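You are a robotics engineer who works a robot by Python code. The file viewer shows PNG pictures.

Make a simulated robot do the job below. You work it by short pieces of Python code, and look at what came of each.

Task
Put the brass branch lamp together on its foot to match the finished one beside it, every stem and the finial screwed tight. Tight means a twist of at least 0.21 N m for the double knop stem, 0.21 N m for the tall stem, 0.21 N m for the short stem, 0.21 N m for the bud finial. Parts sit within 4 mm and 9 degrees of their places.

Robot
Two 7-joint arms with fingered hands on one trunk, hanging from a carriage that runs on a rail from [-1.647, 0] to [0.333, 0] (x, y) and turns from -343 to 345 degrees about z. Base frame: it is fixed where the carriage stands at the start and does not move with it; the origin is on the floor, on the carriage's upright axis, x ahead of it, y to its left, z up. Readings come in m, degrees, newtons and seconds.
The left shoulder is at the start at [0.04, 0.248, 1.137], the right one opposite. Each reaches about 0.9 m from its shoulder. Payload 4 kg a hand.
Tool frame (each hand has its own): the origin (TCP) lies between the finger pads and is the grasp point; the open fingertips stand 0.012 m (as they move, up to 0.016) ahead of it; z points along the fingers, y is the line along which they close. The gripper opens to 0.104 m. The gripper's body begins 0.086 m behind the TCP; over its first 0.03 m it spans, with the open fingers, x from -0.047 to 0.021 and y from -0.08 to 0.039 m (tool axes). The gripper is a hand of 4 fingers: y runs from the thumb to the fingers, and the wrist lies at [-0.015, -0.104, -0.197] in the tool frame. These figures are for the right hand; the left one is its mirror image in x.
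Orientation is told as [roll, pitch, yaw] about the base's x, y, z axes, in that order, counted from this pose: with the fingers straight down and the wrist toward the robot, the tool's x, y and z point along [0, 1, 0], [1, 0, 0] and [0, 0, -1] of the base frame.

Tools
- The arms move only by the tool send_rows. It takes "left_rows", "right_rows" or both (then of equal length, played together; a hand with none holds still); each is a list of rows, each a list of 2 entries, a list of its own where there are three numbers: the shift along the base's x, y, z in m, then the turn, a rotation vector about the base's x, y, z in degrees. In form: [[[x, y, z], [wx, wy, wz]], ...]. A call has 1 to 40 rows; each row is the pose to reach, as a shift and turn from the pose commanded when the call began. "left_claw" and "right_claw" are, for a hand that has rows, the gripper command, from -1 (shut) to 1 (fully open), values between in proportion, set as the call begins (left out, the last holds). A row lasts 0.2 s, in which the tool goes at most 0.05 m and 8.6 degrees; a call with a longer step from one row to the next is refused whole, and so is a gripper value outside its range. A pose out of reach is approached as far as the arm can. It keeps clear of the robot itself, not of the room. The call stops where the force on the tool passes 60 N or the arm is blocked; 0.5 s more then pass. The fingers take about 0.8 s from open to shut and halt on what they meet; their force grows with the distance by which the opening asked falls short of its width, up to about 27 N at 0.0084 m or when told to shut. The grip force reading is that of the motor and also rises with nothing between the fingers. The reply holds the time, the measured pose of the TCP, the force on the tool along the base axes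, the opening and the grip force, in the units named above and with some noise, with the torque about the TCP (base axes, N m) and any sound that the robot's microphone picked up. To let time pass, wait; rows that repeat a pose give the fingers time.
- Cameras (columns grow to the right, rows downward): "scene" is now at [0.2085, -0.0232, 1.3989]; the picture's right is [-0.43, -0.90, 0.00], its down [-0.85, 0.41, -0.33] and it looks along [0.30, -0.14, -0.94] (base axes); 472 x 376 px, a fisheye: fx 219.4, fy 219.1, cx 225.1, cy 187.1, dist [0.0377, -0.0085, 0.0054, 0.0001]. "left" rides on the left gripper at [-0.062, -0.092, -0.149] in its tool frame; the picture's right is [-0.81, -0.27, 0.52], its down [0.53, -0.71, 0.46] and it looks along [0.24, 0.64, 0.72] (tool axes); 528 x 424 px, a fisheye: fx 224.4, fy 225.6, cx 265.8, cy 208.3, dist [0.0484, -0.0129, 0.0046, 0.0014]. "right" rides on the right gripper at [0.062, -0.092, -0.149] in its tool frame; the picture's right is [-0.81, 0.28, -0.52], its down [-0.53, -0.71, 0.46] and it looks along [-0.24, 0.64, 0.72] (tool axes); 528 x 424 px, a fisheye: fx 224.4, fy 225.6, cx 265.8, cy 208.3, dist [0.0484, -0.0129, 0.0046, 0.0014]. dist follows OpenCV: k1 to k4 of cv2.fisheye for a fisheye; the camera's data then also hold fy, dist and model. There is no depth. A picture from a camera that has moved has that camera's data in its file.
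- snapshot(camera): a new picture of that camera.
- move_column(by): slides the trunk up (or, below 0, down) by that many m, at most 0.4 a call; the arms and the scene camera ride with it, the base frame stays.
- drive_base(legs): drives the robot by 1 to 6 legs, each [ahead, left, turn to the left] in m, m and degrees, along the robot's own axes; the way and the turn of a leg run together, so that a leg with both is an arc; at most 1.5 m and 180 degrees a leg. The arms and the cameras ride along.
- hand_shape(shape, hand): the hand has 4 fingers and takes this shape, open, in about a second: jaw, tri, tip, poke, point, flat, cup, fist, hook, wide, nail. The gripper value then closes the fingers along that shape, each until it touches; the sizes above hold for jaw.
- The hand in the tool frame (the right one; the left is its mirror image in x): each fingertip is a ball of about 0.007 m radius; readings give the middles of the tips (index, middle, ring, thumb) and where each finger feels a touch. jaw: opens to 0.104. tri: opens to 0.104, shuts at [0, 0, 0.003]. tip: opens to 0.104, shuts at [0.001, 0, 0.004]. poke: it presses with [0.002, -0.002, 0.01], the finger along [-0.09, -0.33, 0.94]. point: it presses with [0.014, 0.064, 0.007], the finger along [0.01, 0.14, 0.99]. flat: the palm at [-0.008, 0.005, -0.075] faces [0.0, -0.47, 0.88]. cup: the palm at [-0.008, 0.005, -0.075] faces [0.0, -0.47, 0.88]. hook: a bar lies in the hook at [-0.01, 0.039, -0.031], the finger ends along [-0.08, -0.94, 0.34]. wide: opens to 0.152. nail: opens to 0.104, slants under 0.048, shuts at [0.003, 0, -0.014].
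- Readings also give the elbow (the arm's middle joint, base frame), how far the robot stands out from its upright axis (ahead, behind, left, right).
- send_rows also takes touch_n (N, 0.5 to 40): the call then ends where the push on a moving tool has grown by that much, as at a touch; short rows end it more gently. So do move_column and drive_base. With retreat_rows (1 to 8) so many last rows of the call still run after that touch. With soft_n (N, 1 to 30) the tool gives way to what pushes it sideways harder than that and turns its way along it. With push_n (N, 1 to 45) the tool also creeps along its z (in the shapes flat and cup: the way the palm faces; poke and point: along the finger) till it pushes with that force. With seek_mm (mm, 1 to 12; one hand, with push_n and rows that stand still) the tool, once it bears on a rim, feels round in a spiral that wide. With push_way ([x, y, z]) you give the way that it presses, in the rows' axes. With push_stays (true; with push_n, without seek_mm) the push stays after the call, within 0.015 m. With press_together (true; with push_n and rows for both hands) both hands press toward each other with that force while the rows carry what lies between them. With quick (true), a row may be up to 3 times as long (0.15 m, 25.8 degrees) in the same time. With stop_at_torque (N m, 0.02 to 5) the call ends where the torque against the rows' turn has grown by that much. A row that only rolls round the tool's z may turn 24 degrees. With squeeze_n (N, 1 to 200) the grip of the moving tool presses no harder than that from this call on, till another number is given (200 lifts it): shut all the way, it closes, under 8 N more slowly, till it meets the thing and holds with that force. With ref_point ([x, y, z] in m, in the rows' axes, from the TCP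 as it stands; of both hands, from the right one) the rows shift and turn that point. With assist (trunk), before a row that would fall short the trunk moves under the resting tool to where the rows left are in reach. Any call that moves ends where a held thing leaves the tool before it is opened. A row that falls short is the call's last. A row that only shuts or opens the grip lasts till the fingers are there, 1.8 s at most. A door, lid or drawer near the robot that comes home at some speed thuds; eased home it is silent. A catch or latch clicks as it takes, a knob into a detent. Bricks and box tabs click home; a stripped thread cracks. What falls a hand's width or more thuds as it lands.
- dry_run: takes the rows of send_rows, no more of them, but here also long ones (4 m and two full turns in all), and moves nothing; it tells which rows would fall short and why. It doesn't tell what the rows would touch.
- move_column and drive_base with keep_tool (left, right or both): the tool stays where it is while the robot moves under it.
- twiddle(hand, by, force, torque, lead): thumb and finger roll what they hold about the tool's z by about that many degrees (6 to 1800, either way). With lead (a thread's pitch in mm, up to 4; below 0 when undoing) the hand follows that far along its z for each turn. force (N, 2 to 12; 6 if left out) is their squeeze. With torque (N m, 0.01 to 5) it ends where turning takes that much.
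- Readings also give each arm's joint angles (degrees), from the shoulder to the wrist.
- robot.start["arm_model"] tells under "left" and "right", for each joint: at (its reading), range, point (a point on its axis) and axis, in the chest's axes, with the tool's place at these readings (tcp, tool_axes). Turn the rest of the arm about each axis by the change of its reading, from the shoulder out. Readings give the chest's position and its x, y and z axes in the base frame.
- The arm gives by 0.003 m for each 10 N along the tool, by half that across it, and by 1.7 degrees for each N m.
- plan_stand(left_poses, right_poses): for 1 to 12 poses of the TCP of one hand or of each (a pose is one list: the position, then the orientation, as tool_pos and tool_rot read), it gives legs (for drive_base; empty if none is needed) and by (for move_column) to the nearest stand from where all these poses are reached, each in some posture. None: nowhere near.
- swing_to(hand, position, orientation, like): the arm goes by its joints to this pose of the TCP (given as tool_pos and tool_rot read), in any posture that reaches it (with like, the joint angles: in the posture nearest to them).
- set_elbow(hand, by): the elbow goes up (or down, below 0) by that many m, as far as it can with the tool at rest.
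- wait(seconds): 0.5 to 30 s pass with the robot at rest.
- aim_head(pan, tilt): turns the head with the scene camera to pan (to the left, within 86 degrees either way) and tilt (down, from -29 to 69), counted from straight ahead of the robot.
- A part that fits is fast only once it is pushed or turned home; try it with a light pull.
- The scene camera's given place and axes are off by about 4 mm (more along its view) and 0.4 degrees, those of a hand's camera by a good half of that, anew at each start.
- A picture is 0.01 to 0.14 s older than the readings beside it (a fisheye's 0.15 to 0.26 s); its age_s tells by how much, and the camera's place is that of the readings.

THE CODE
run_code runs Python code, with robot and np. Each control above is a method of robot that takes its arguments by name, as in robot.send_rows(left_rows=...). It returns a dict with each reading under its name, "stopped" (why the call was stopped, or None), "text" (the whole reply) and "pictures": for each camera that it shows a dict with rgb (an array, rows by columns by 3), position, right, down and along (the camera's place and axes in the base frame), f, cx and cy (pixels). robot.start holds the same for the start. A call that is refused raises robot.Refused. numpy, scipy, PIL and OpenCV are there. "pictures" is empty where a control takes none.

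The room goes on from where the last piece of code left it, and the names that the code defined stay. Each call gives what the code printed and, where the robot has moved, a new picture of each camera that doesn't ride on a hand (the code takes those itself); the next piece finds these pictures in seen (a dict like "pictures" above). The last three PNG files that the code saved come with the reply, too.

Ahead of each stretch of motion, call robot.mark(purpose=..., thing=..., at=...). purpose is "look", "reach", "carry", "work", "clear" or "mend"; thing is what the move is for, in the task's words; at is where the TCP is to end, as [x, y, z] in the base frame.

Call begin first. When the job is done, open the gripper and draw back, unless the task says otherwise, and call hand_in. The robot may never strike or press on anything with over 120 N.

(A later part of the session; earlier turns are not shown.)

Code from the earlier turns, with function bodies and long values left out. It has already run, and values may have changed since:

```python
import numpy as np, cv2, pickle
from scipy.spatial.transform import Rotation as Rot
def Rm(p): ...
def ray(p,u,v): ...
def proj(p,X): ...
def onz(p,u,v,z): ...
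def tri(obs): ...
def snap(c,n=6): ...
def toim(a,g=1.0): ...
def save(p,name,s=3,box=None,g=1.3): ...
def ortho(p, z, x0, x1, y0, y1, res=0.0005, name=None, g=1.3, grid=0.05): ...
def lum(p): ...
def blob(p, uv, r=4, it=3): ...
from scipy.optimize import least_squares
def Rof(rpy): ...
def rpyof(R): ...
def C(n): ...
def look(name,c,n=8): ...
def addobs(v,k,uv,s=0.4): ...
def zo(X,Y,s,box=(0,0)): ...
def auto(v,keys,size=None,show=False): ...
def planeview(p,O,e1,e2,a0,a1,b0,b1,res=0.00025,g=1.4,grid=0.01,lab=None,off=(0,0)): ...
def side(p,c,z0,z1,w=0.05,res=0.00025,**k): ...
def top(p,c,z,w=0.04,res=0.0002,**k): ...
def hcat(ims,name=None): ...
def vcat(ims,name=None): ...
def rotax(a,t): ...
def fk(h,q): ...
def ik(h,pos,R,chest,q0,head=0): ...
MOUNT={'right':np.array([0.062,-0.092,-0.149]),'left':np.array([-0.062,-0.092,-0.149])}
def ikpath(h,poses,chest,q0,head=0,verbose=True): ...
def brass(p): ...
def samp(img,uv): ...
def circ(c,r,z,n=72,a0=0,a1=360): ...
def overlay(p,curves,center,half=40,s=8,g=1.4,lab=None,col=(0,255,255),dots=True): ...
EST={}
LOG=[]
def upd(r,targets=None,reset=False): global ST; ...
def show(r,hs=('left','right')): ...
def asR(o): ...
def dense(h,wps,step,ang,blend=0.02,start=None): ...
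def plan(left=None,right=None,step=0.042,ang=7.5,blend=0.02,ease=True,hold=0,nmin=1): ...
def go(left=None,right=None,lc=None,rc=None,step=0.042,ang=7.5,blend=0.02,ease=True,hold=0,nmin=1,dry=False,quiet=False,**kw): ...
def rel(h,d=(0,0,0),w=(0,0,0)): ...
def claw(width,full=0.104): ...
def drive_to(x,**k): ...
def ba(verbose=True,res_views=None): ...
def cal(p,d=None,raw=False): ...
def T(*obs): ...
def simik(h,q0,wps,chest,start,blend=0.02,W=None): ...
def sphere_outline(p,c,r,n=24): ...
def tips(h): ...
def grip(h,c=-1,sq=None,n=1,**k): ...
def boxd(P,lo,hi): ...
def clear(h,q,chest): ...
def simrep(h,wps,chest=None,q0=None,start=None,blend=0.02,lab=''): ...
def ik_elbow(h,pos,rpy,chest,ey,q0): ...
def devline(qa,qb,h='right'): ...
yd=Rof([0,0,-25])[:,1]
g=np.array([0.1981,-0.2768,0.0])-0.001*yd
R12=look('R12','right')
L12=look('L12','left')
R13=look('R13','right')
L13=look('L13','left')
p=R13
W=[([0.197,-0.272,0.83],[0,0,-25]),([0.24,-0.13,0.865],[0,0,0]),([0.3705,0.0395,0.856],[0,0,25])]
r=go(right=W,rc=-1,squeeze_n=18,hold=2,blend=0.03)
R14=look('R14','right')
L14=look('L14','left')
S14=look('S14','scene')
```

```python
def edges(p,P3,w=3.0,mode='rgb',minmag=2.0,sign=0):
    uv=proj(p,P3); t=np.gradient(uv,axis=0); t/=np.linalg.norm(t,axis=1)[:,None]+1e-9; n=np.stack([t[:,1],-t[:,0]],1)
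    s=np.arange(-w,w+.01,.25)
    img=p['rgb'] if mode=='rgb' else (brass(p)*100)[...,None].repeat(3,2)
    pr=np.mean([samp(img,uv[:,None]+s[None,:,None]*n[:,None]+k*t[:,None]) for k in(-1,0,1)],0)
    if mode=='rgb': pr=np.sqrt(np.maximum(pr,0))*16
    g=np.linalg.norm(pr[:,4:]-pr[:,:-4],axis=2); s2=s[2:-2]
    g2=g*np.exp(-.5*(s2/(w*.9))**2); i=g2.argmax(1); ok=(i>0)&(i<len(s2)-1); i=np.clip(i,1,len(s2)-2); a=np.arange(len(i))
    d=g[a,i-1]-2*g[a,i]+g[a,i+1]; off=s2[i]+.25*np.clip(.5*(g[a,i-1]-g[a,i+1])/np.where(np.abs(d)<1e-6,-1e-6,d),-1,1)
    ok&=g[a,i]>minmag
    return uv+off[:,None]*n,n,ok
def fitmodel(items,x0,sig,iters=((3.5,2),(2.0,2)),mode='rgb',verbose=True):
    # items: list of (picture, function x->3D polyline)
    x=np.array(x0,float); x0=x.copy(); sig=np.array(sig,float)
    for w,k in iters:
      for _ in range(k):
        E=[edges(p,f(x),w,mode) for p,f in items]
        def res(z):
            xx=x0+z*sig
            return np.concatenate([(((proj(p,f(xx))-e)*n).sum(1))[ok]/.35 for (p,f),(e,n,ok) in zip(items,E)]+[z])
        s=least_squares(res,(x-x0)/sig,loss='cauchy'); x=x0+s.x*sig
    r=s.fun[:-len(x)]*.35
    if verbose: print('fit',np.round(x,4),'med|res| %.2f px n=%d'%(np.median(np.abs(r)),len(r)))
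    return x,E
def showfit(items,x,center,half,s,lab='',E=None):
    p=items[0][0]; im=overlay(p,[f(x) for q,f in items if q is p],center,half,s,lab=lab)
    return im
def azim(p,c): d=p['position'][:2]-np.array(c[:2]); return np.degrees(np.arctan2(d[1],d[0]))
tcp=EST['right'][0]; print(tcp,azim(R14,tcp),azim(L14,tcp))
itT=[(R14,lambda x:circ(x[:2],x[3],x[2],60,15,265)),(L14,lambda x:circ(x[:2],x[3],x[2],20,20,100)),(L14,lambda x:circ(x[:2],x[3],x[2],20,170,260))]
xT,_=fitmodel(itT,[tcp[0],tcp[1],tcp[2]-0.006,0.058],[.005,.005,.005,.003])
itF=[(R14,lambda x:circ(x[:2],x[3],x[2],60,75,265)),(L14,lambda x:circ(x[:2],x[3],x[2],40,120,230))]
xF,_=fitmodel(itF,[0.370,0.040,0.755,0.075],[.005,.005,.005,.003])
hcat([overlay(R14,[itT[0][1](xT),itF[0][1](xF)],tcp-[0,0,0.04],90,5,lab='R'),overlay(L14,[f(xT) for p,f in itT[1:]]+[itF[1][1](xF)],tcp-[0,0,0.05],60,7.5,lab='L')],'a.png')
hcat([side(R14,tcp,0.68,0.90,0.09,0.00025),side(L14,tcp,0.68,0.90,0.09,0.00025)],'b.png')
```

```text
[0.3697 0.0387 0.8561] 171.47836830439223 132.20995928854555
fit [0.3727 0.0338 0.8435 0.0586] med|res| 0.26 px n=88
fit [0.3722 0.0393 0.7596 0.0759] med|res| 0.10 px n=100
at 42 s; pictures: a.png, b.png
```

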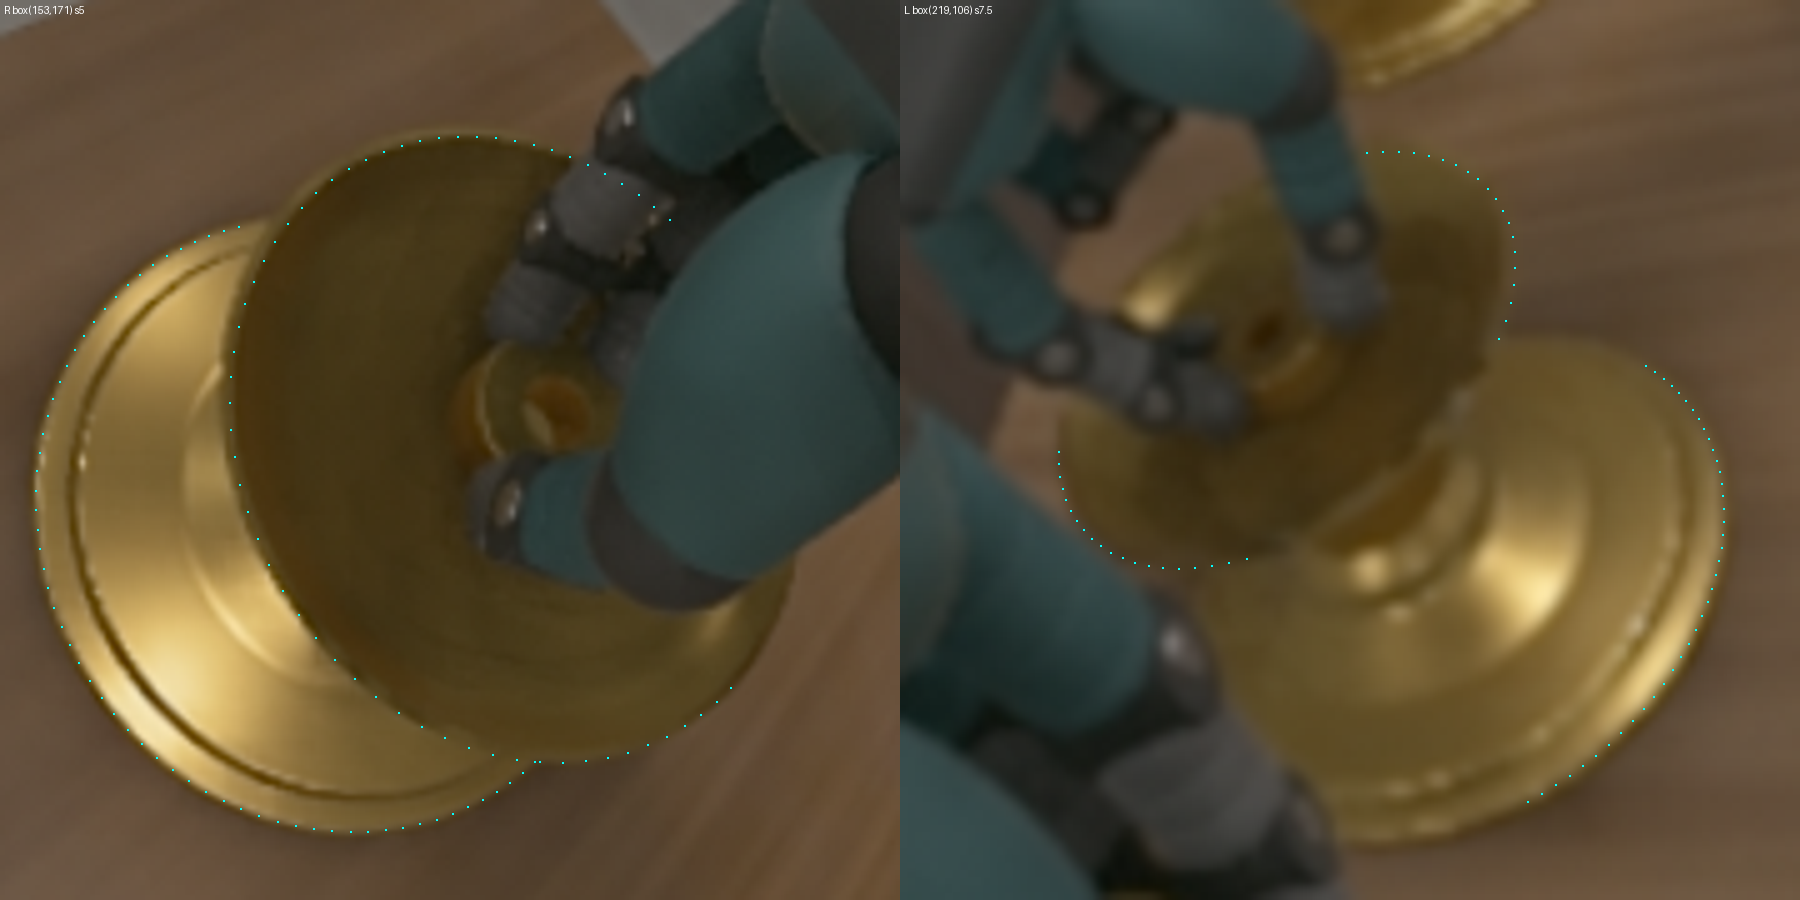

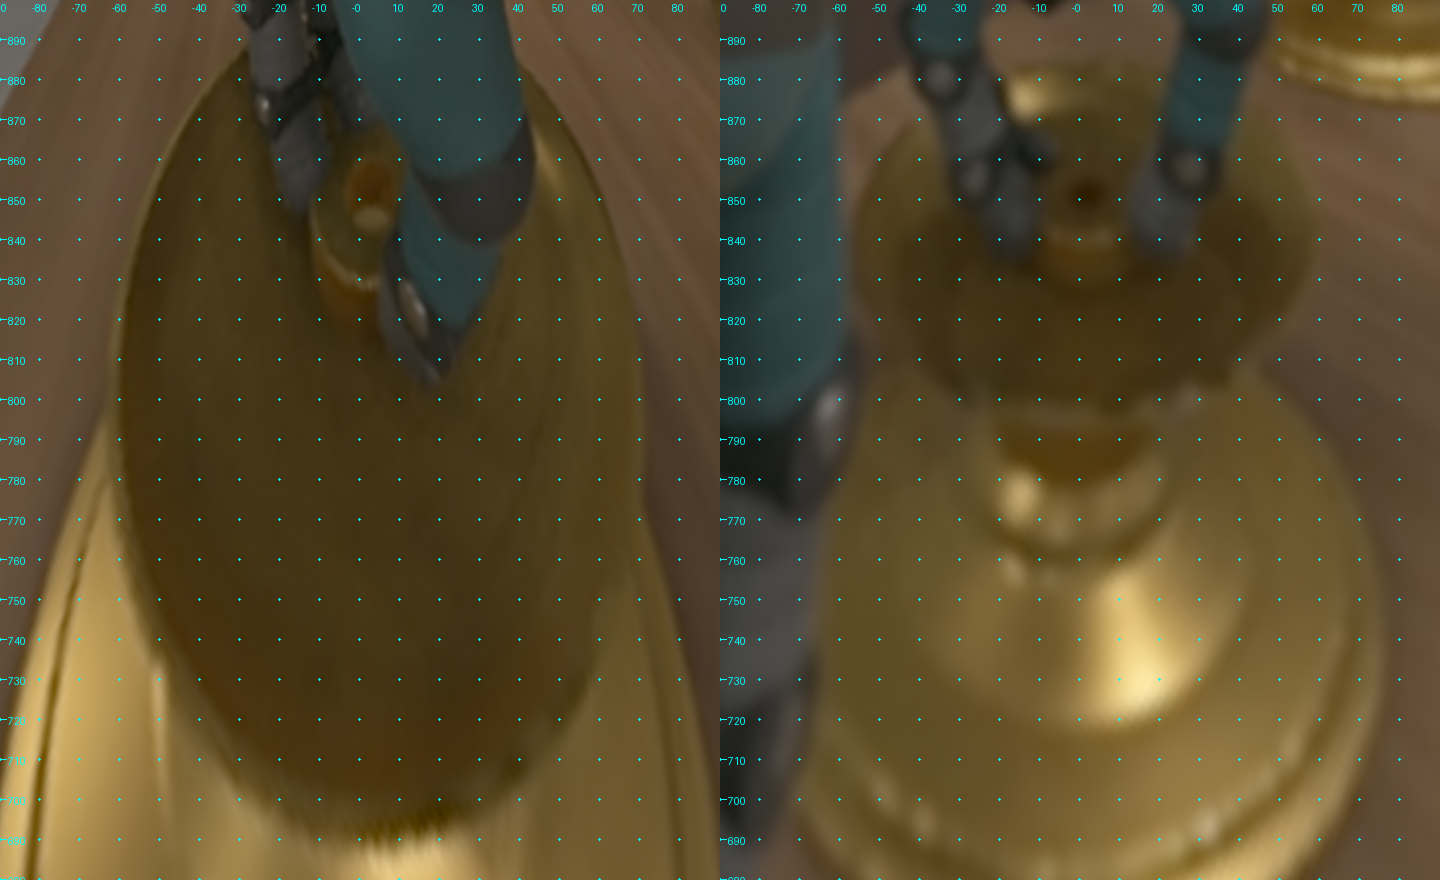

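```python
def tcirc(x,r,dz=0,n=60,a0=0,a1=360):
    # x: cx,cy,cz,tiltx,tilty (rad)
    return np.array(x[:3])+circ((0,0),r,dz,n,a0,a1)@Rot.from_rotvec([x[3],x[4],0]).as_matrix().T
itT=[(R14,lambda x:tcirc(x,x[5],x[6],60,25,265)),(L14,lambda x:tcirc(x,x[5],x[6],20,20,90)),(L14,lambda x:tcirc(x,x[5],x[6],30,170,300)),(R14,lambda x:tcirc(x,0.006,0,16)),(R14,lambda x:tcirc(x,0.015,0,10,100,180))]
xT,_=fitmodel(itT,[0.3685,0.0362,0.853,0,0,0.058,-0.004],[.004,.004,.004,.05,.05,.002,.003]); print(np.degrees(xT[3:5]))
# foot from the unobstructed views too
def footcurves(p,x):
    a=azim(p,x); return [circ(x[:2],0.0755,x[2]+0.002,50,a-80,a+80),circ(x[:2],0.005,x[2]+0.069,8,a+90,a+270)]
hcat([overlay(R14,[f(xT) for p,f in itT if p is R14],tcp-[0,0,0.04],90,5,lab='R'),overlay(L14,[f(xT) for p,f in itT],tcp-[0,0,0.05],60,7.5,lab='L')],'a.png')
hcat([side(p,(0.3705,0.040),0.73,0.87,0.04,0.00014,grid=0.005) for p in(L14,C('L10'),C('R8'))],'b.png')
```

```text
fit [ 0.3716  0.0347  0.8478 -0.0418 -0.0148  0.0583 -0.0027] med|res| 0.29 px n=124
[-2.3938 -0.8492]
at 42 s; pictures: a.png, b.png
```

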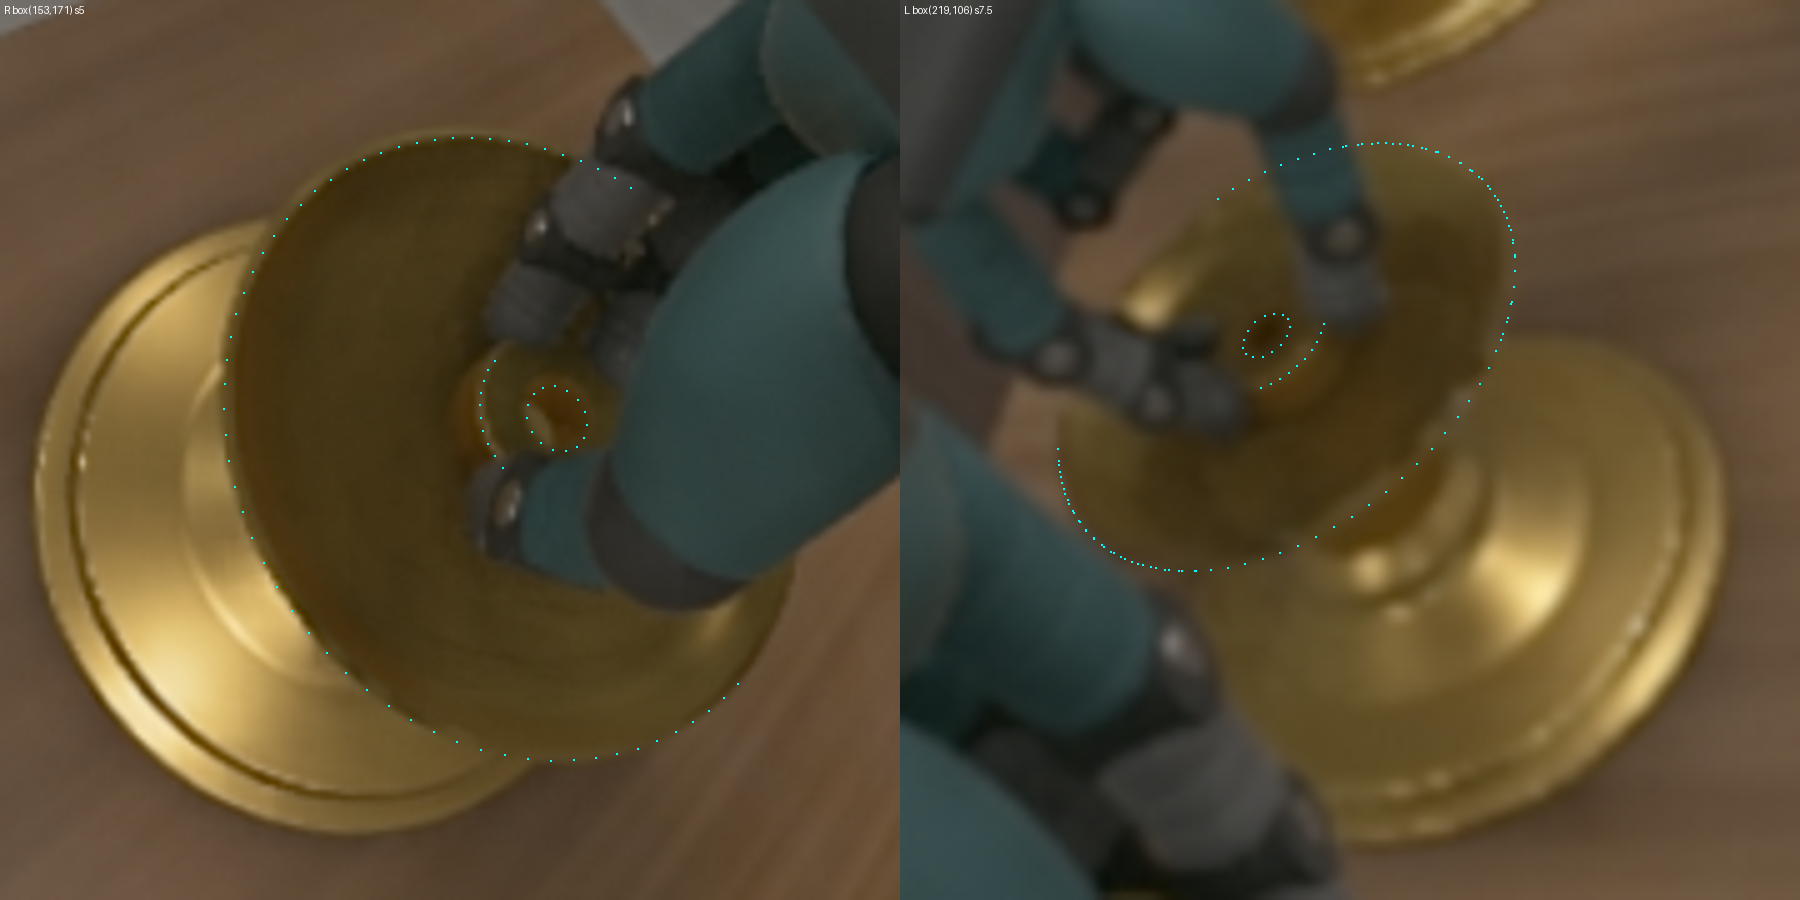

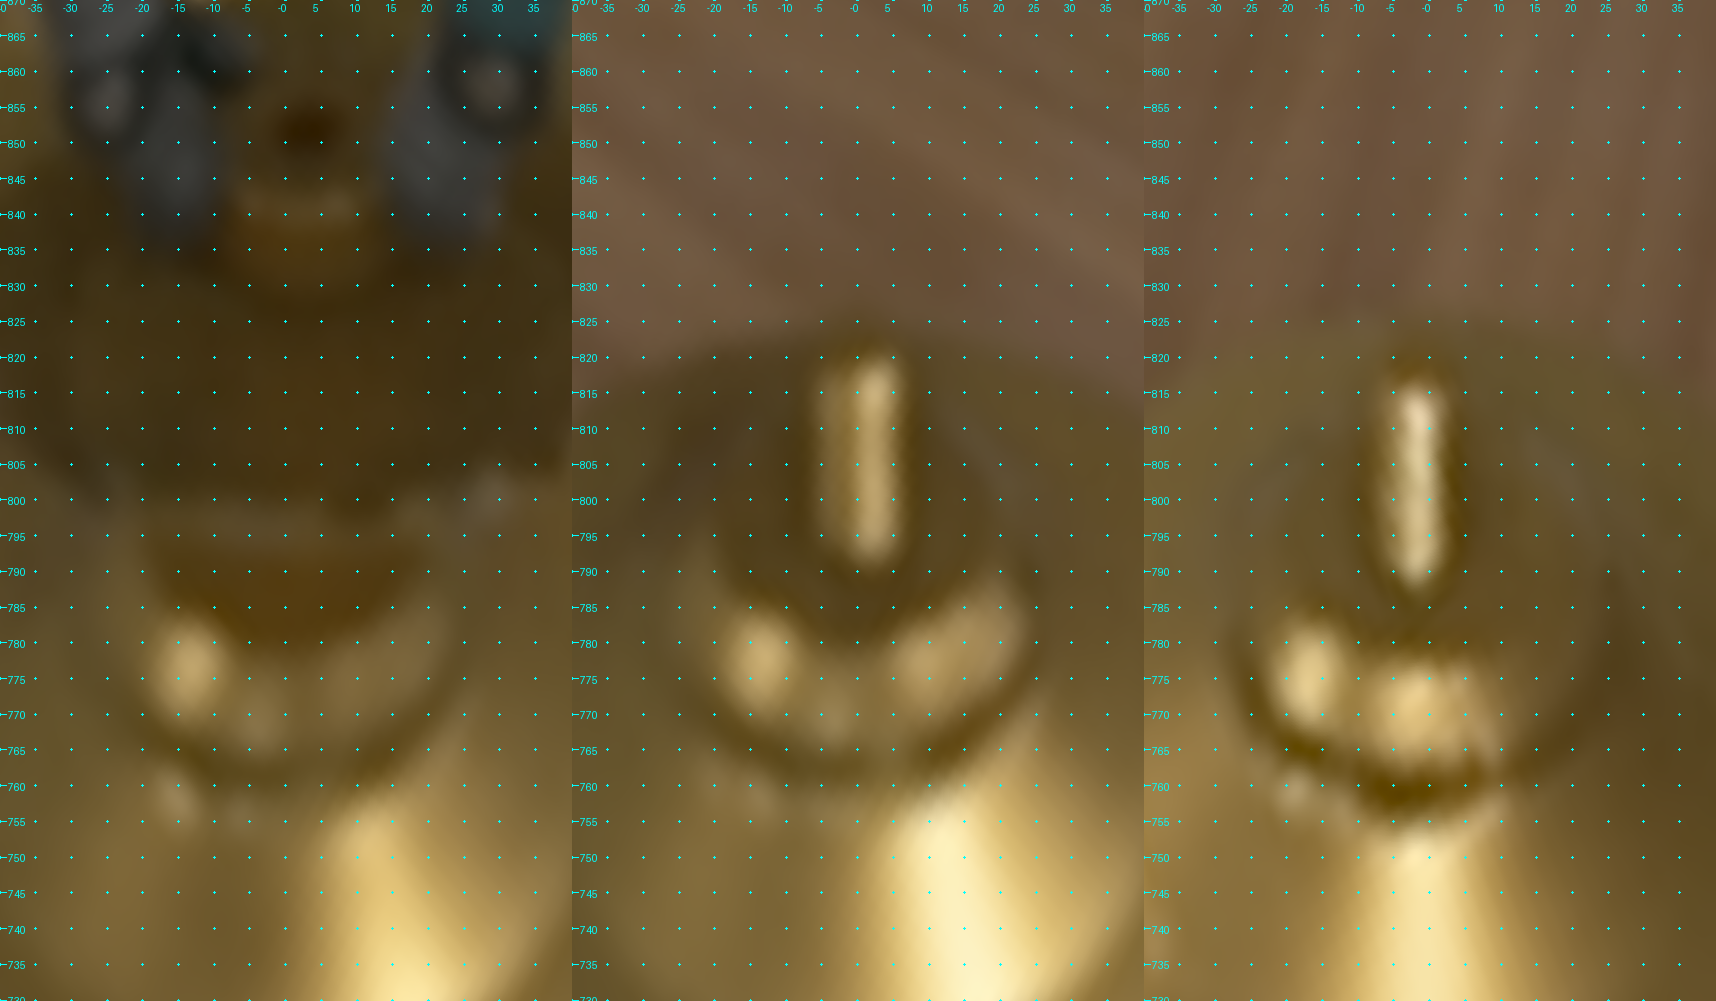

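```python
go(right=[rel('right',[0.0013,0.0037,-0.009])])
r=go(right=[rel('right',[0,0,-0.04])],step=0.004,ease=False,touch_n=3.5)
R15=look('R15','right'); L15=look('L15','left')
tcp=EST['right'][0]
hcat([overlay(R15,[],tcp-[0,0,0.02],90,5,lab='R'),overlay(L15,[],tcp-[0,0,0.03],60,7.5,lab='L')],'a.png')
```

```text
t 43.3 stopped: None chest [-0.2681, 0.0, 1.2679]
  right [0.3722, 0.0423, 0.8465] [-0.2, 0.2, 24.9] F [0.4, -0.4, -2.4] T [0.02, 0.0, -0.02] w 0.0184 g 18.0 tri q [42.4, 0.9, -47.2, 64.2, 19.2, -59.6, 18.5] elb [0.0062, -0.2326, 1.0428]
  > left_touch: [[-0.007, 0.0111, 0.0012], [0.0074, 0.0146, 0.0027], -, [0.001, -0.0129, -0.0012]]
  > right_touch: [[0.0073, 0.0098, 0.0043], [-0.0091, 0.0117, 0.0052], -, [-0.0006, -0.0156, 0.0023]]
  > right joints allow a turn about the tool's z of: [70.0, -60.0]
t 44.6 stopped: stopped in row 4 (right hand): the force on the tool changed by as much as was asked; the commanded pose now lies on the row's line, as far along as the tool got chest [-0.2681, -0.0001, 1.2679]
  right [0.3708, 0.044, 0.8388] [-0.2, 0.2, 24.9] F [-0.3, -0.3, -1.8] T [-0.01, -0.01, -0.02] w 0.0177 g 17.8 tri q [42.1, 0.6, -47.3, 63.1, 18.9, -58.4, 18.3] elb [0.0053, -0.2308, 1.0429]
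  > left_touch: [[-0.0069, 0.011, 0.0022], [0.0064, 0.0157, 0.0041], -, [0.0022, -0.0145, -0.0007]]
  > right_touch: [[0.007, 0.0102, 0.0042], [-0.0093, 0.0122, 0.0037], -, [-0.0008, -0.0147, 0.0023]]
  > right joints allow a turn about the tool's z of: [70.0, -60.0]
  > stopped in row 4 (right hand): the force on the tool changed by as much as was asked; the commanded pose now lies on the row's line, as far along as the tool got
at 45 s; pictures: scene, a.png
```

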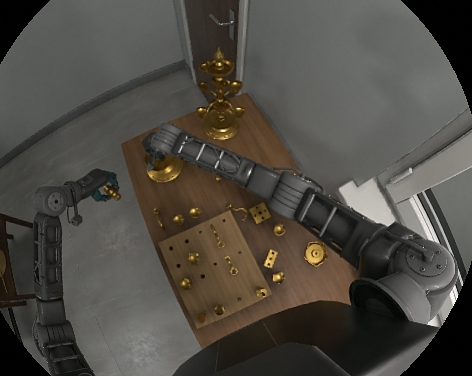

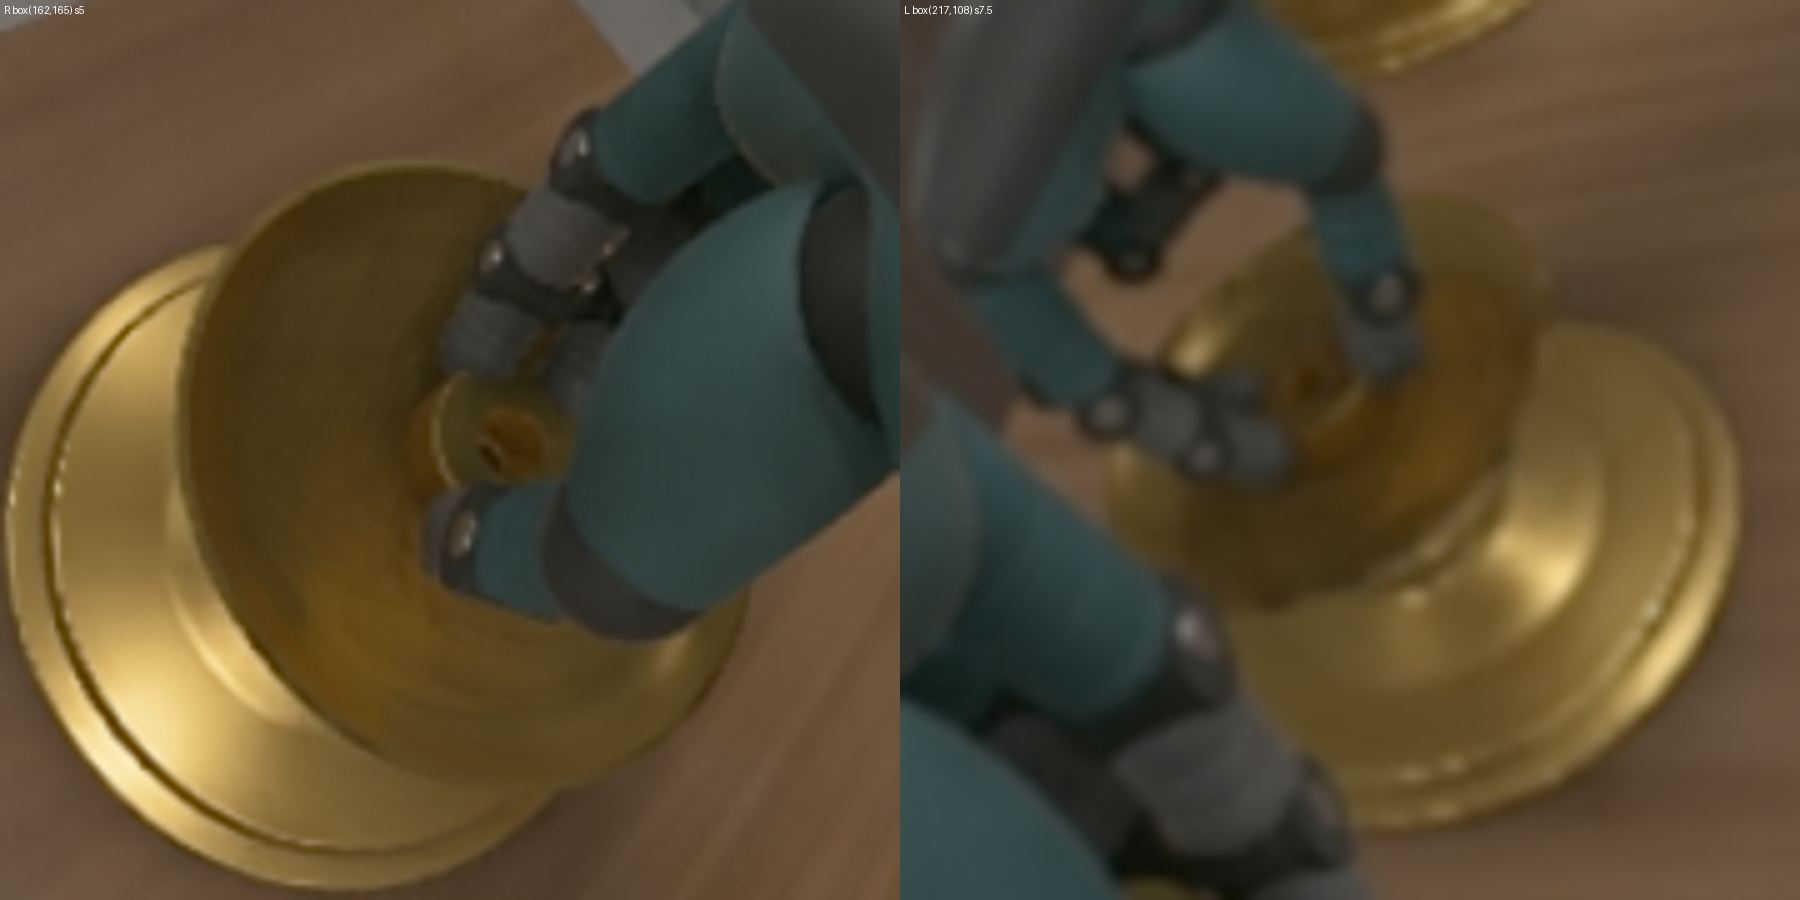

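```python
hcat([side(p,(0.3705,0.040),0.66,0.88,0.10,0.00022,grid=0.01) for p in(R15,L15)],'b.png')
def lateral(p,c,z,r,w=3):
    # lateral offset (to the picture's right) of a horizontal circle, from its two side edges
    a=azim(p,c); d=-np.array([np.cos(np.radians(a)),np.sin(np.radians(a))]); rt=np.array([d[1],-d[0]])
    D=np.linalg.norm(p['position'][:2]-np.array(c[:2])); t=np.degrees(np.arccos(r/D))
    it=[(p,lambda x,s=s:circ(np.array(c[:2])+x[0]*rt,x[1],x[2],15,a+s*t-22,a+s*t+22)) for s in(-1,1)]
    x,E=fitmodel(it,[0,r,z],[.005,.002,.004],verbose=False); return np.round(x,4),np.round(rt,3)
for p in(R14,L14,R15,L15):
    print(lateral(p,(0.3705,0.040),(0.849 if p in () else 0.849) if (p is R14 or p is L14) else 0.832,0.058),lateral(p,(0.3705,0.040),0.758,0.0755))
```

```text
(array([0.0032, 0.0579, 0.8542]), array([-0.136, -0.991])) (array([0.0004, 0.0748, 0.7622]), array([-0.136, -0.991]))
(array([0.002 , 0.0566, 0.8481]), array([-0.737, -0.676])) (array([0.0007, 0.0742, 0.7612]), array([-0.737, -0.676]))
(array([-0.0005,  0.0575,  0.8324]), array([-0.177, -0.984])) (array([0.0007, 0.0744, 0.7624]), array([-0.177, -0.984]))
(array([-0.0001,  0.0556,  0.8358]), array([-0.737, -0.675])) (array([-0.0015,  0.0761,  0.7618]), array([-0.737, -0.675]))
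at 45 s; pictures: b.png
```

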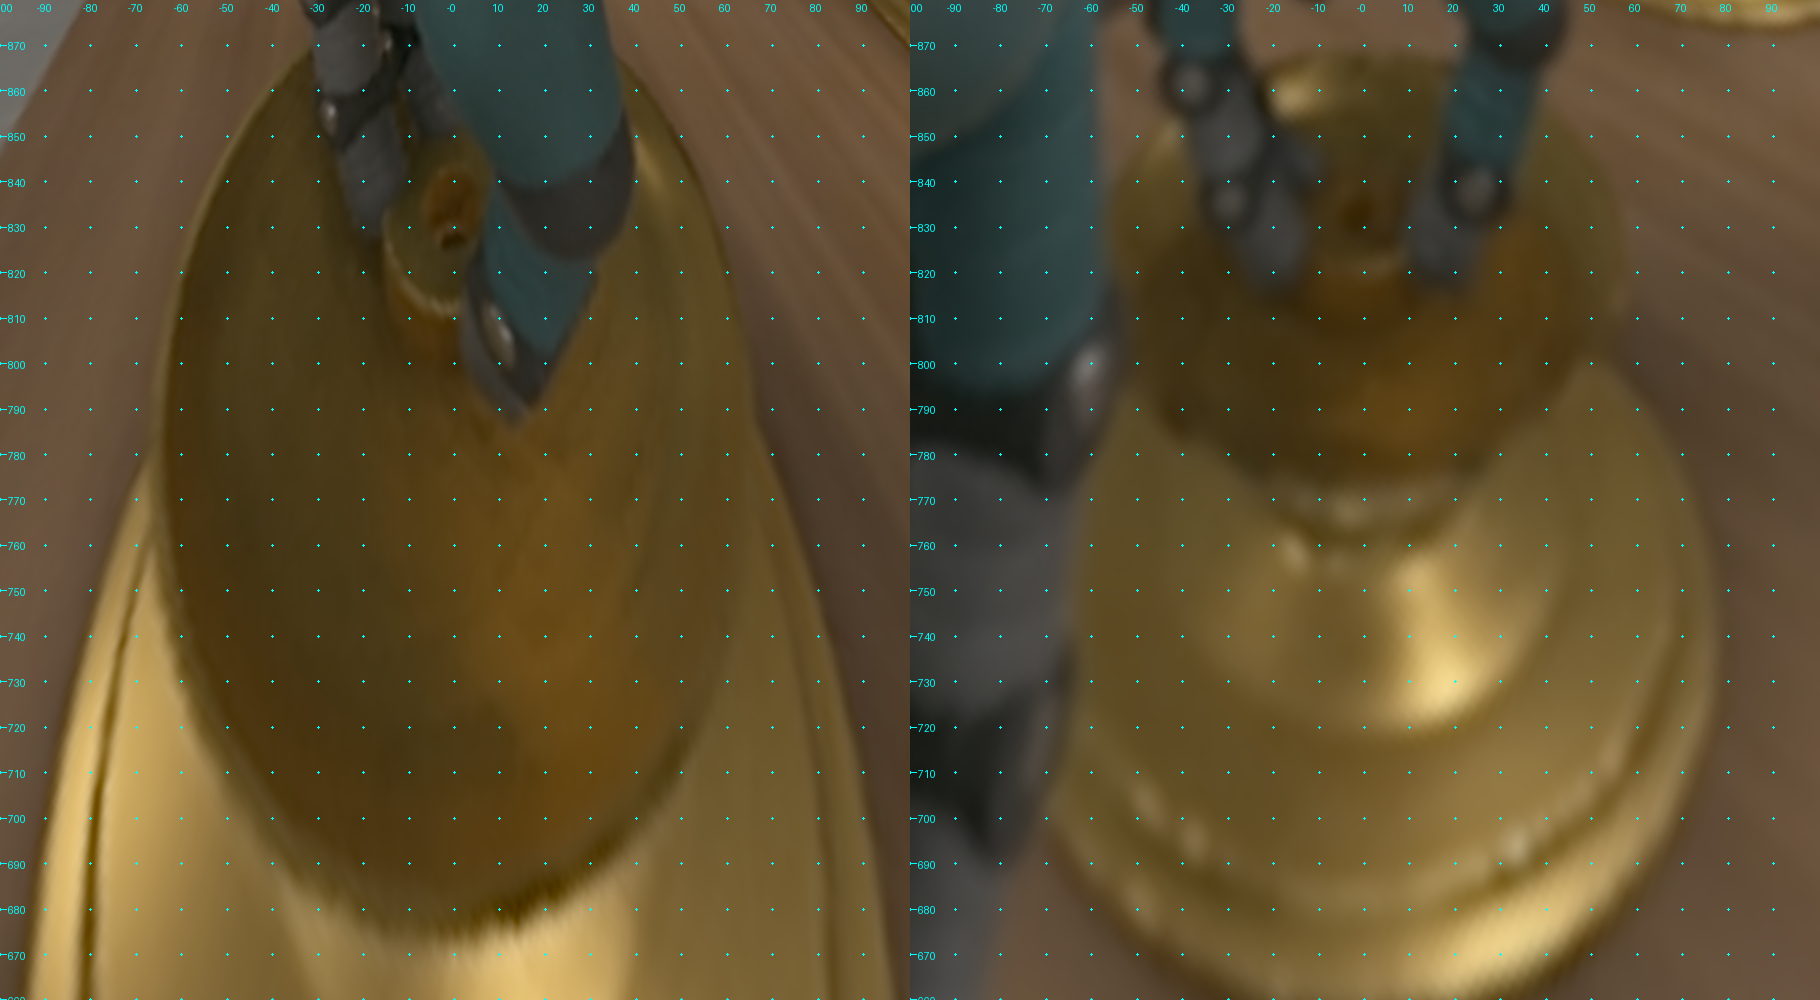

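```python
def seek(h,mm=3,push=8,n=2,**k):
    r=robot.send_rows(**{h+'_rows':[[[0,0,0],[0,0,0]]]*n},push_n=push,seek_mm=mm,**k); upd(r); EST[h]=(np.array(r[h+'_tool_pos']),Rof(r[h+'_tool_rot'])); show(r,(h,)); return r
r=seek('right',4,7)
R16=look('R16','right'); L16=look('L16','left')
tcp=EST['right'][0]
hcat([overlay(R16,[],tcp-[0,0,0.02],90,5,lab='R'),overlay(L16,[],tcp-[0,0,0.02],60,7.5,lab='L')],'a.png')
```

```text
t 63.2 stopped: None chest [-0.2675, 0.0008, 1.2664]
  right [0.3688, 0.0418, 0.814] [0.0, -0.2, 25.0] F [1.0, 4.4, -0.1] T [0.01, -0.03, -0.01] w 0.0188 g 18.2 tri q [40.3, 0.3, -46.8, 61.2, 17.7, -55.2, 17.6] elb [-0.0025, -0.2306, 1.0329]
  > left_mean force: [0.02, -0.03, -2.92]
  > left_touch: [[-0.006, 0.0113, 0.0015], [0.0075, 0.0158, 0.0046], -, [0.002, -0.0142, -0.0013]]
  > right_mean force: [-1.83, -0.14, 1.76]
  > right_touch: [[0.0062, 0.0108, 0.0039], [-0.0076, 0.0132, 0.0043], -, [0.0, -0.013, 0.0015]]
  > right joints allow a turn about the tool's z of: [60.0, -50.0]
  > the right tool went since the first touch: [-0.0028, -0.0016, 0.0002]
at 63 s; pictures: scene, a.png
```

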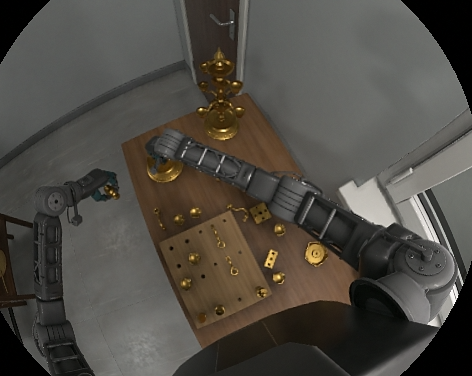

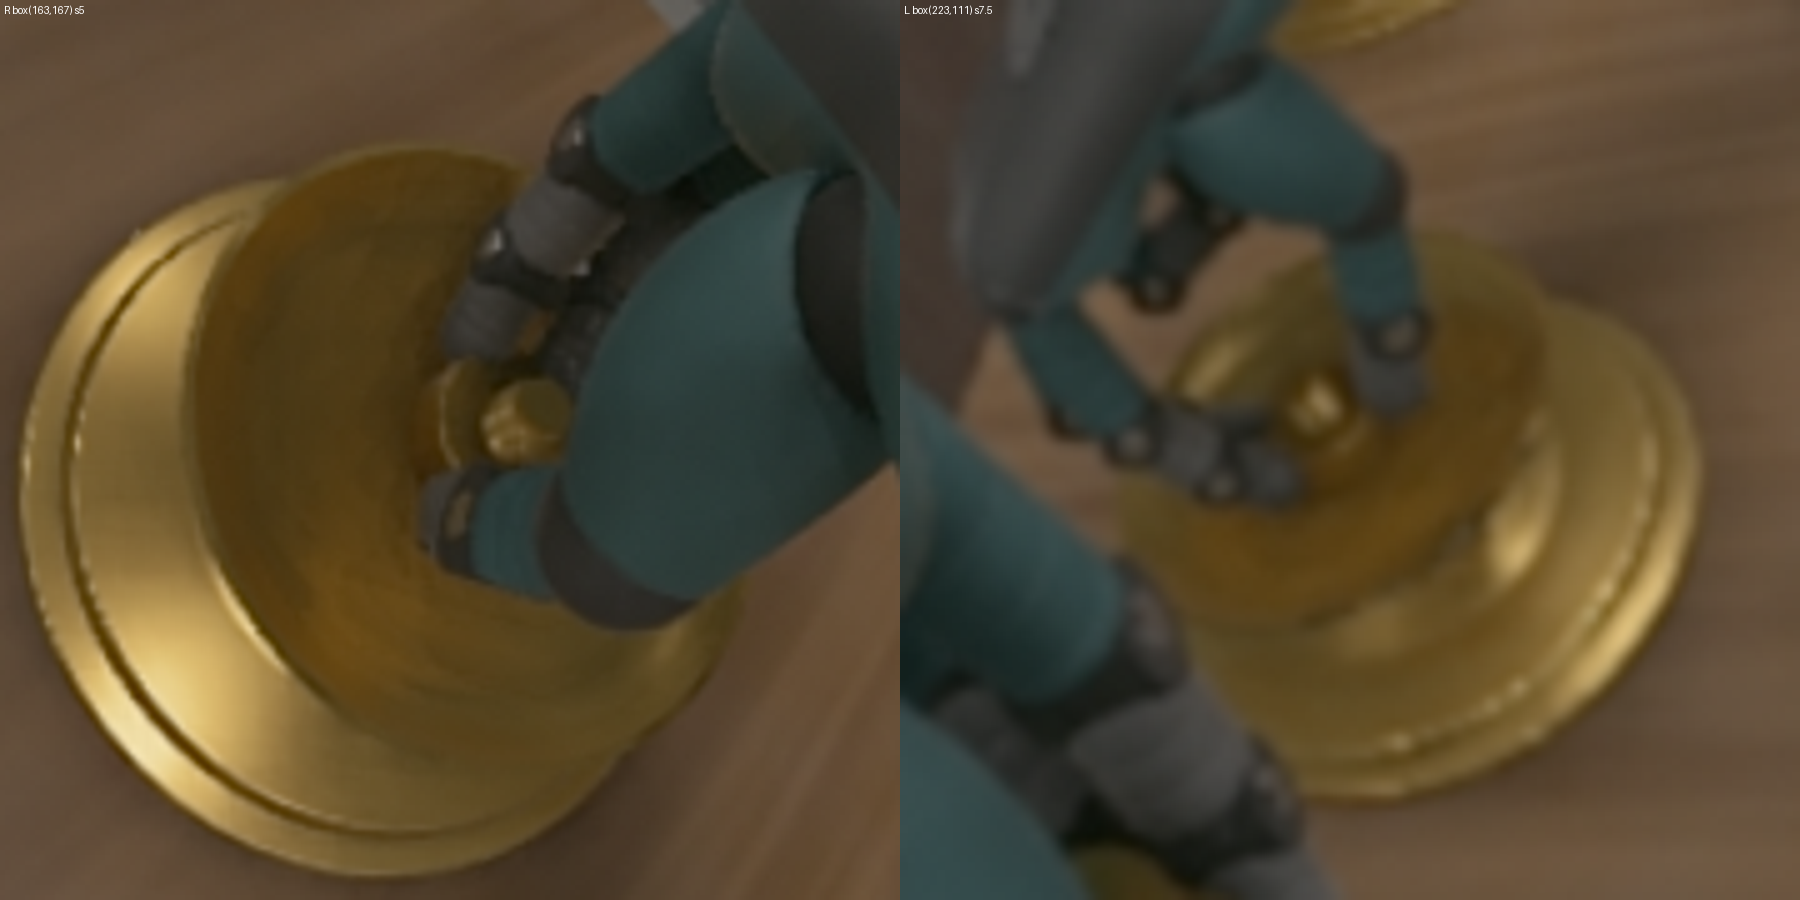

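```python
def simik(h,q0,wps,chest,start,blend=0.02,w2=None):
    w2=W2 if w2 is None else w2
    PP,RR,c=dense(h,wps,0.042,7.5,blend,start); q=np.array(q0,float); out=[]
    for i in list(range(0,len(PP),4))+[len(PP)-1]:
        for it in range(2):
            p,R,pts,ax=fk(h,q)
            J=np.vstack([np.cross(ax,p-pts).T,ax.T]); e=np.concatenate([PP[i]-chest-p,Rot.from_matrix(RR[i].as_matrix()@R.T).as_rotvec()])
            W=np.ones(7); dq=W*(J.T@np.linalg.solve((J*W)@J.T+1e-6*np.eye(6),e))
            if dq[1]<0 and q[1]<20:
                W[1]=w2; dq=W*(J.T@np.linalg.solve((J*W)@J.T+1e-6*np.eye(6),e))
            q=q+np.degrees(dq)
        out.append((q.copy(),pts[3]+chest))
    return out
W2=1
ch=np.array([-0.268,0,1.267])
tests=[('right',[-9.1,13.2,-2.6,119.6,1.7,-73.9,18.7],[([0.197,-0.2763,0.782],[0,0,-25])],[-9.2,11.5,-8.0,111.2,-12.2,-70.5,38.2]),
('right',[-9.2,11.3,-8.0,110.1,-12.4,-69.3,38.4],[([0.197,-0.272,0.83],[0,0,-25]),([0.24,-0.13,0.865],[0,0,0]),([0.3705,0.0395,0.856],[0,0,25])],[42.3,2.0,-47.0,66.7,19.6,-61.3,18.5]),
('right',[42.3,2.0,-47.0,66.7,19.6,-61.3,18.5],[([0.3708,0.043,0.814],[0,0,25])],[40.3,0.3,-46.8,61.2,17.7,-55.2,17.6])]
for w2 in(1,0.3,0.1,0.03):
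    for h,q0,wp,q1 in tests:
        p,R,_,_=fk(h,np.array(q0)); o=simik(h,q0,wp,ch,(p+ch,R),0.03,w2); print(w2,np.round(o[-1][0]-q1,1))
ch0=np.array([-0.5506,0,1.267])
for q0,wp,q1 in(([11.5,50.2,-35.1,134.9,41.5,-68.5,11.8],[([-0.196,-0.004,0.915],[0,0,-45])],[17.6,27.6,-52.5,130.7,20.9,-80.8,20.3]),([17.9,27.4,-51.5,131.8,21.7,-81.7,20.2],[([-0.16,0.02,0.95],[0,0,-45]),([-0.01,0.22,0.92],[0,0,-55])],[27.5,44.4,-29.9,100.5,68.1,-68.2,-27.1])):
    p,R,_,_=fk('left',np.array(q0)); print('left',np.round(simik('left',q0,wp,ch0,(p+ch0,R),0.03,1)[-1][0]-q1,1))
for l in LOG[-12:]: print(l['right_joint angles'],l['stands out'],l['right_elbow'])
```

```text
1 [-0.8 -6.1  4.3 -0.  -2.2  1.6 -5.9]
1 [ -7.3  -9.1  17.1  -0.2 -11.9  -2.2 -12.1]
1 [ 1.  -0.  -1.  -1.4  1.   0.7  0.4]
0.3 [-0.4 -2.3  1.9 -0.  -0.7  0.7 -2.2]
0.3 [-4.  -4.3  8.9 -0.2 -5.9 -1.2 -6.1]
0.3 [ 1.3  0.2 -1.6 -1.4  1.4  0.8  0.8]
0.1 [-0.1  0.   0.4 -0.   0.1  0.3  0. ]
0.1 [ 0.8  0.8 -1.3 -0.2  1.2  0.8  0.9]
0.1 [ 1.8  0.7 -2.7 -1.4  2.1  1.   1.5]
0.03 [ 0.   1.1 -0.3 -0.   0.6  0.   1.1]
0.03 [  6.7   5.1 -12.4  -0.2   8.5   3.6   8.1]
0.03 [ 2.4  1.2 -4.  -1.4  3.   1.2  2.4]
left [-0.3  0.   0.1 -0.2 -0.2  0.6 -0.1]
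left [ 0.1 -0.6  0.2 -0.4 -0.4 -0.6 -0.3]
[42.3, -0.1, -18.3, 76.7, 7.5, -80.4, 8.9] [0.768, 0.094, 0.546, 0.308] [-0.2677, -0.2379, 1.0446]
[42.3, -0.1, -18.4, 76.7, 7.5, -80.4, 8.9] [0.768, 0.094, 0.546, 0.308] [-0.2708, -0.2387, 1.0491]
[3.4, 8.2, -26.4, 137.0, -2.5, -101.1, 17.5] [0.595, 0.094, 0.545, 0.353] [-0.1822, -0.2845, 0.9463]
[3.5, 8.2, -26.4, 137.0, -2.5, -101.1, 17.5] [0.595, 0.094, 0.545, 0.353] [-0.1822, -0.2845, 0.9463]
[-9.1, 13.2, -2.6, 119.6, 1.7, -73.9, 18.7] [0.595, 0.094, 0.546, 0.382] [-0.2482, -0.3211, 0.9481]
[-9.2, 11.5, -8.0, 111.2, -12.2, -70.5, 38.2] [0.595, 0.094, 0.545, 0.37] [-0.2487, -0.3093, 0.9475]
[-9.3, 11.4, -8.0, 110.1, -12.3, -69.3, 38.4] [0.595, 0.094, 0.545, 0.37] [-0.2485, -0.3087, 0.9468]
[-9.2, 11.3, -8.0, 110.1, -12.4, -69.3, 38.4] [0.595, 0.094, 0.545, 0.369] [-0.2463, -0.3069, 0.9488]
[42.3, 2.0, -47.0, 66.7, 19.6, -61.3, 18.5] [0.694, 0.094, 0.545, 0.32] [0.0071, -0.2377, 1.0433]
[42.4, 0.9, -47.2, 64.2, 19.2, -59.6, 18.5] [0.696, 0.094, 0.546, 0.319] [0.0062, -0.2326, 1.0428]
[42.1, 0.6, -47.3, 63.1, 18.9, -58.4, 18.3] [0.695, 0.094, 0.545, 0.318] [0.0053, -0.2308, 1.0429]
[40.3, 0.3, -46.8, 61.2, 17.7, -55.2, 17.6] [0.693, 0.094, 0.546, 0.317] [-0.0025, -0.2306, 1.0329]
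at 63 s; pictures: none, as the robot has not moved
```

```python
W2=0.12
for tgt in(([0.27,-0.12,0.87],[0,0,0]),([0.29,-0.11,0.86],[0,0,-10]),([0.28,-0.10,0.87],[0,0,-20]),([0.26,-0.09,0.87],[0,0,-10])):
    simrep('right',[([0.368,0.04,0.87],[0,0,25]),tgt],lab=str(tgt))
    R=Rof(tgt[1]); c=np.array(tgt[0])+R@MOUNT['right']; print('   cam',c,azim({'position':c},[0.37,0.04]))
for yaw in(-55,-80):
    simrep('left',[([0.37,0.04,0.9],[0,0,yaw])])
```

```text
([0.27, -0.12, 0.87], [0, 0, 0]) right clr wall/table/lamp [-0.027  0.092  0.114] end elbow [-0.099 -0.355  0.987] q [ 20.  23. -37. 106.   7. -79.  41.] margin j2 23
   cam [ 0.178 -0.058  1.019] -152.95947609047414
([0.29, -0.11, 0.86], [0, 0, -10]) right clr wall/table/lamp [0.005 0.088 0.116] end elbow [-0.084 -0.323  0.983] q [ 22.  17. -38. 100.  -1. -82.  49.] margin j2 23
   cam [ 0.2102 -0.033   1.009 ] -155.46297734814394
([0.28, -0.1, 0.87], [0, 0, -20]) right clr wall/table/lamp [0.027 0.084 0.116] end elbow [-0.083 -0.301  0.979] q [ 22.  13. -39. 100.  -7. -90.  57.] margin j2 23
   cam [ 0.2148 -0.0103  1.019 ] -162.05657816487232
([0.26, -0.09, 0.87], [0, 0, -10]) right clr wall/table/lamp [0.009 0.082 0.116] end elbow [-0.095 -0.319  0.977] q [ 20.  16. -40. 105.  -3. -87.  51.] margin j2 23
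   cam [ 0.1802 -0.013   1.019 ] -164.4103354793714
 left clr wall/table/lamp [0.529 0.205 0.237] end elbow [0.024 0.321 1.072] q [ 49.  17. -48.  71.  57. -63. -22.] margin j2 40
 left clr wall/table/lamp [0.54  0.207 0.238] end elbow [0.05  0.301 1.103] q [ 56.  13. -51.  56.  76. -70. -55.] margin j2 36
at 63 s; pictures: none, as the robot has not moved
```

```python
robot.mark(purpose="clear",thing="drip tray",at=[0.27,-0.12,0.87])
grip('right',claw(0.055),n=1)
go(right=[([0.355,0.02,0.875],[0,0,20])])
r=robot.set_elbow(hand='right',by=-0.04); upd(r); show(r,('right',))
for tgt in(([0.27,-0.12,0.87],[0,0,0]),([0.27,-0.14,0.86],[0,0,10]),([0.29,-0.11,0.86],[0,0,-10])):
    simrep('right',[tgt],lab=str(tgt))
```

```text
t 65.2 stopped: None chest [-0.2673, -0.0011, 1.2667]
  right [0.3682, 0.0412, 0.8174] [0.0, -0.2, 25.0] F [-0.3, -0.3, -0.2] T [0.01, 0.0, 0.0] w 0.0554 g 0.1 tri q [40.3, 0.3, -46.7, 61.2, 17.8, -55.2, 17.5] elb [-0.0025, -0.2306, 1.0329]
  > left_mean force: [-0.09, -0.02, -2.75]
  > left_touch: [[-0.0064, 0.0112, 0.0005], [0.008, 0.0152, 0.0046], -, [0.0023, -0.0139, -0.0002]]
  > right_mean force: [-0.07, 1.07, -0.5]
  > right joints allow a turn about the tool's z of: [60.0, -60.0]
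  tips [[0.0095, 0.036, 0.0042], [-0.0087, 0.0341, 0.0032], [-0.0253, -0.0068, -0.055], [0.0003, -0.0354, 0.0036]]
t 66.1 stopped: None chest [-0.2672, -0.0011, 1.2666]
  right [0.3535, 0.0174, 0.8738] [0.1, 0.1, 19.9] F [-0.4, 0.2, 0.1] T [0.03, 0.01, -0.01] w 0.0551 g 0.0 tri q [38.6, 4.6, -44.2, 76.0, 15.5, -67.5, 23.3] elb [-0.009, -0.2547, 1.0272]
  > left_touch: [[-0.0059, 0.0112, 0.0002], [0.008, 0.0158, 0.0051], -, [0.0021, -0.0138, 0.0]]
  > right joints allow a turn about the tool's z of: [90.0, -80.0]
t 67.0 stopped: None chest [-0.2686, -0.0002, 1.2678]
  right [0.3556, 0.0172, 0.8736] [0.3, 0.3, 20.0] F [0.0, -0.1, 0.2] T [0.0, 0.04, 0.02] w 0.0551 g 0.1 tri q [32.9, -2.8, -32.8, 76.0, 7.2, -69.3, 14.0] elb [-0.0289, -0.2168, 1.0096]
  > left_touch: [[-0.0065, 0.0111, 0.0007], [0.0087, 0.016, 0.0051], -, [0.0016, -0.0142, -0.0002]]
  > right hand out of reach, approached as far as the arm can: row 1
([0.27, -0.12, 0.87], [0, 0, 0]) right clr wall/table/lamp [0.035 0.065 0.117] end elbow [-0.131 -0.293  0.96 ] q [ 13.  10. -25. 106.  -2. -80.  27.] margin j2 20
([0.27, -0.14, 0.86], [0, 0, 10]) right clr wall/table/lamp [0.006 0.069 0.106] end elbow [-0.136 -0.322  0.964] q [ 12.  15. -23. 106.   9. -75.  17.] margin j2 20
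([0.29, -0.11, 0.86], [0, 0, -10]) right clr wall/table/lamp [0.063 0.067 0.119] end elbow [-0.116 -0.265  0.962] q [ 15.   5. -26.  99. -10. -81.  37.] margin j2 20
at 67 s; pictures: scene
```

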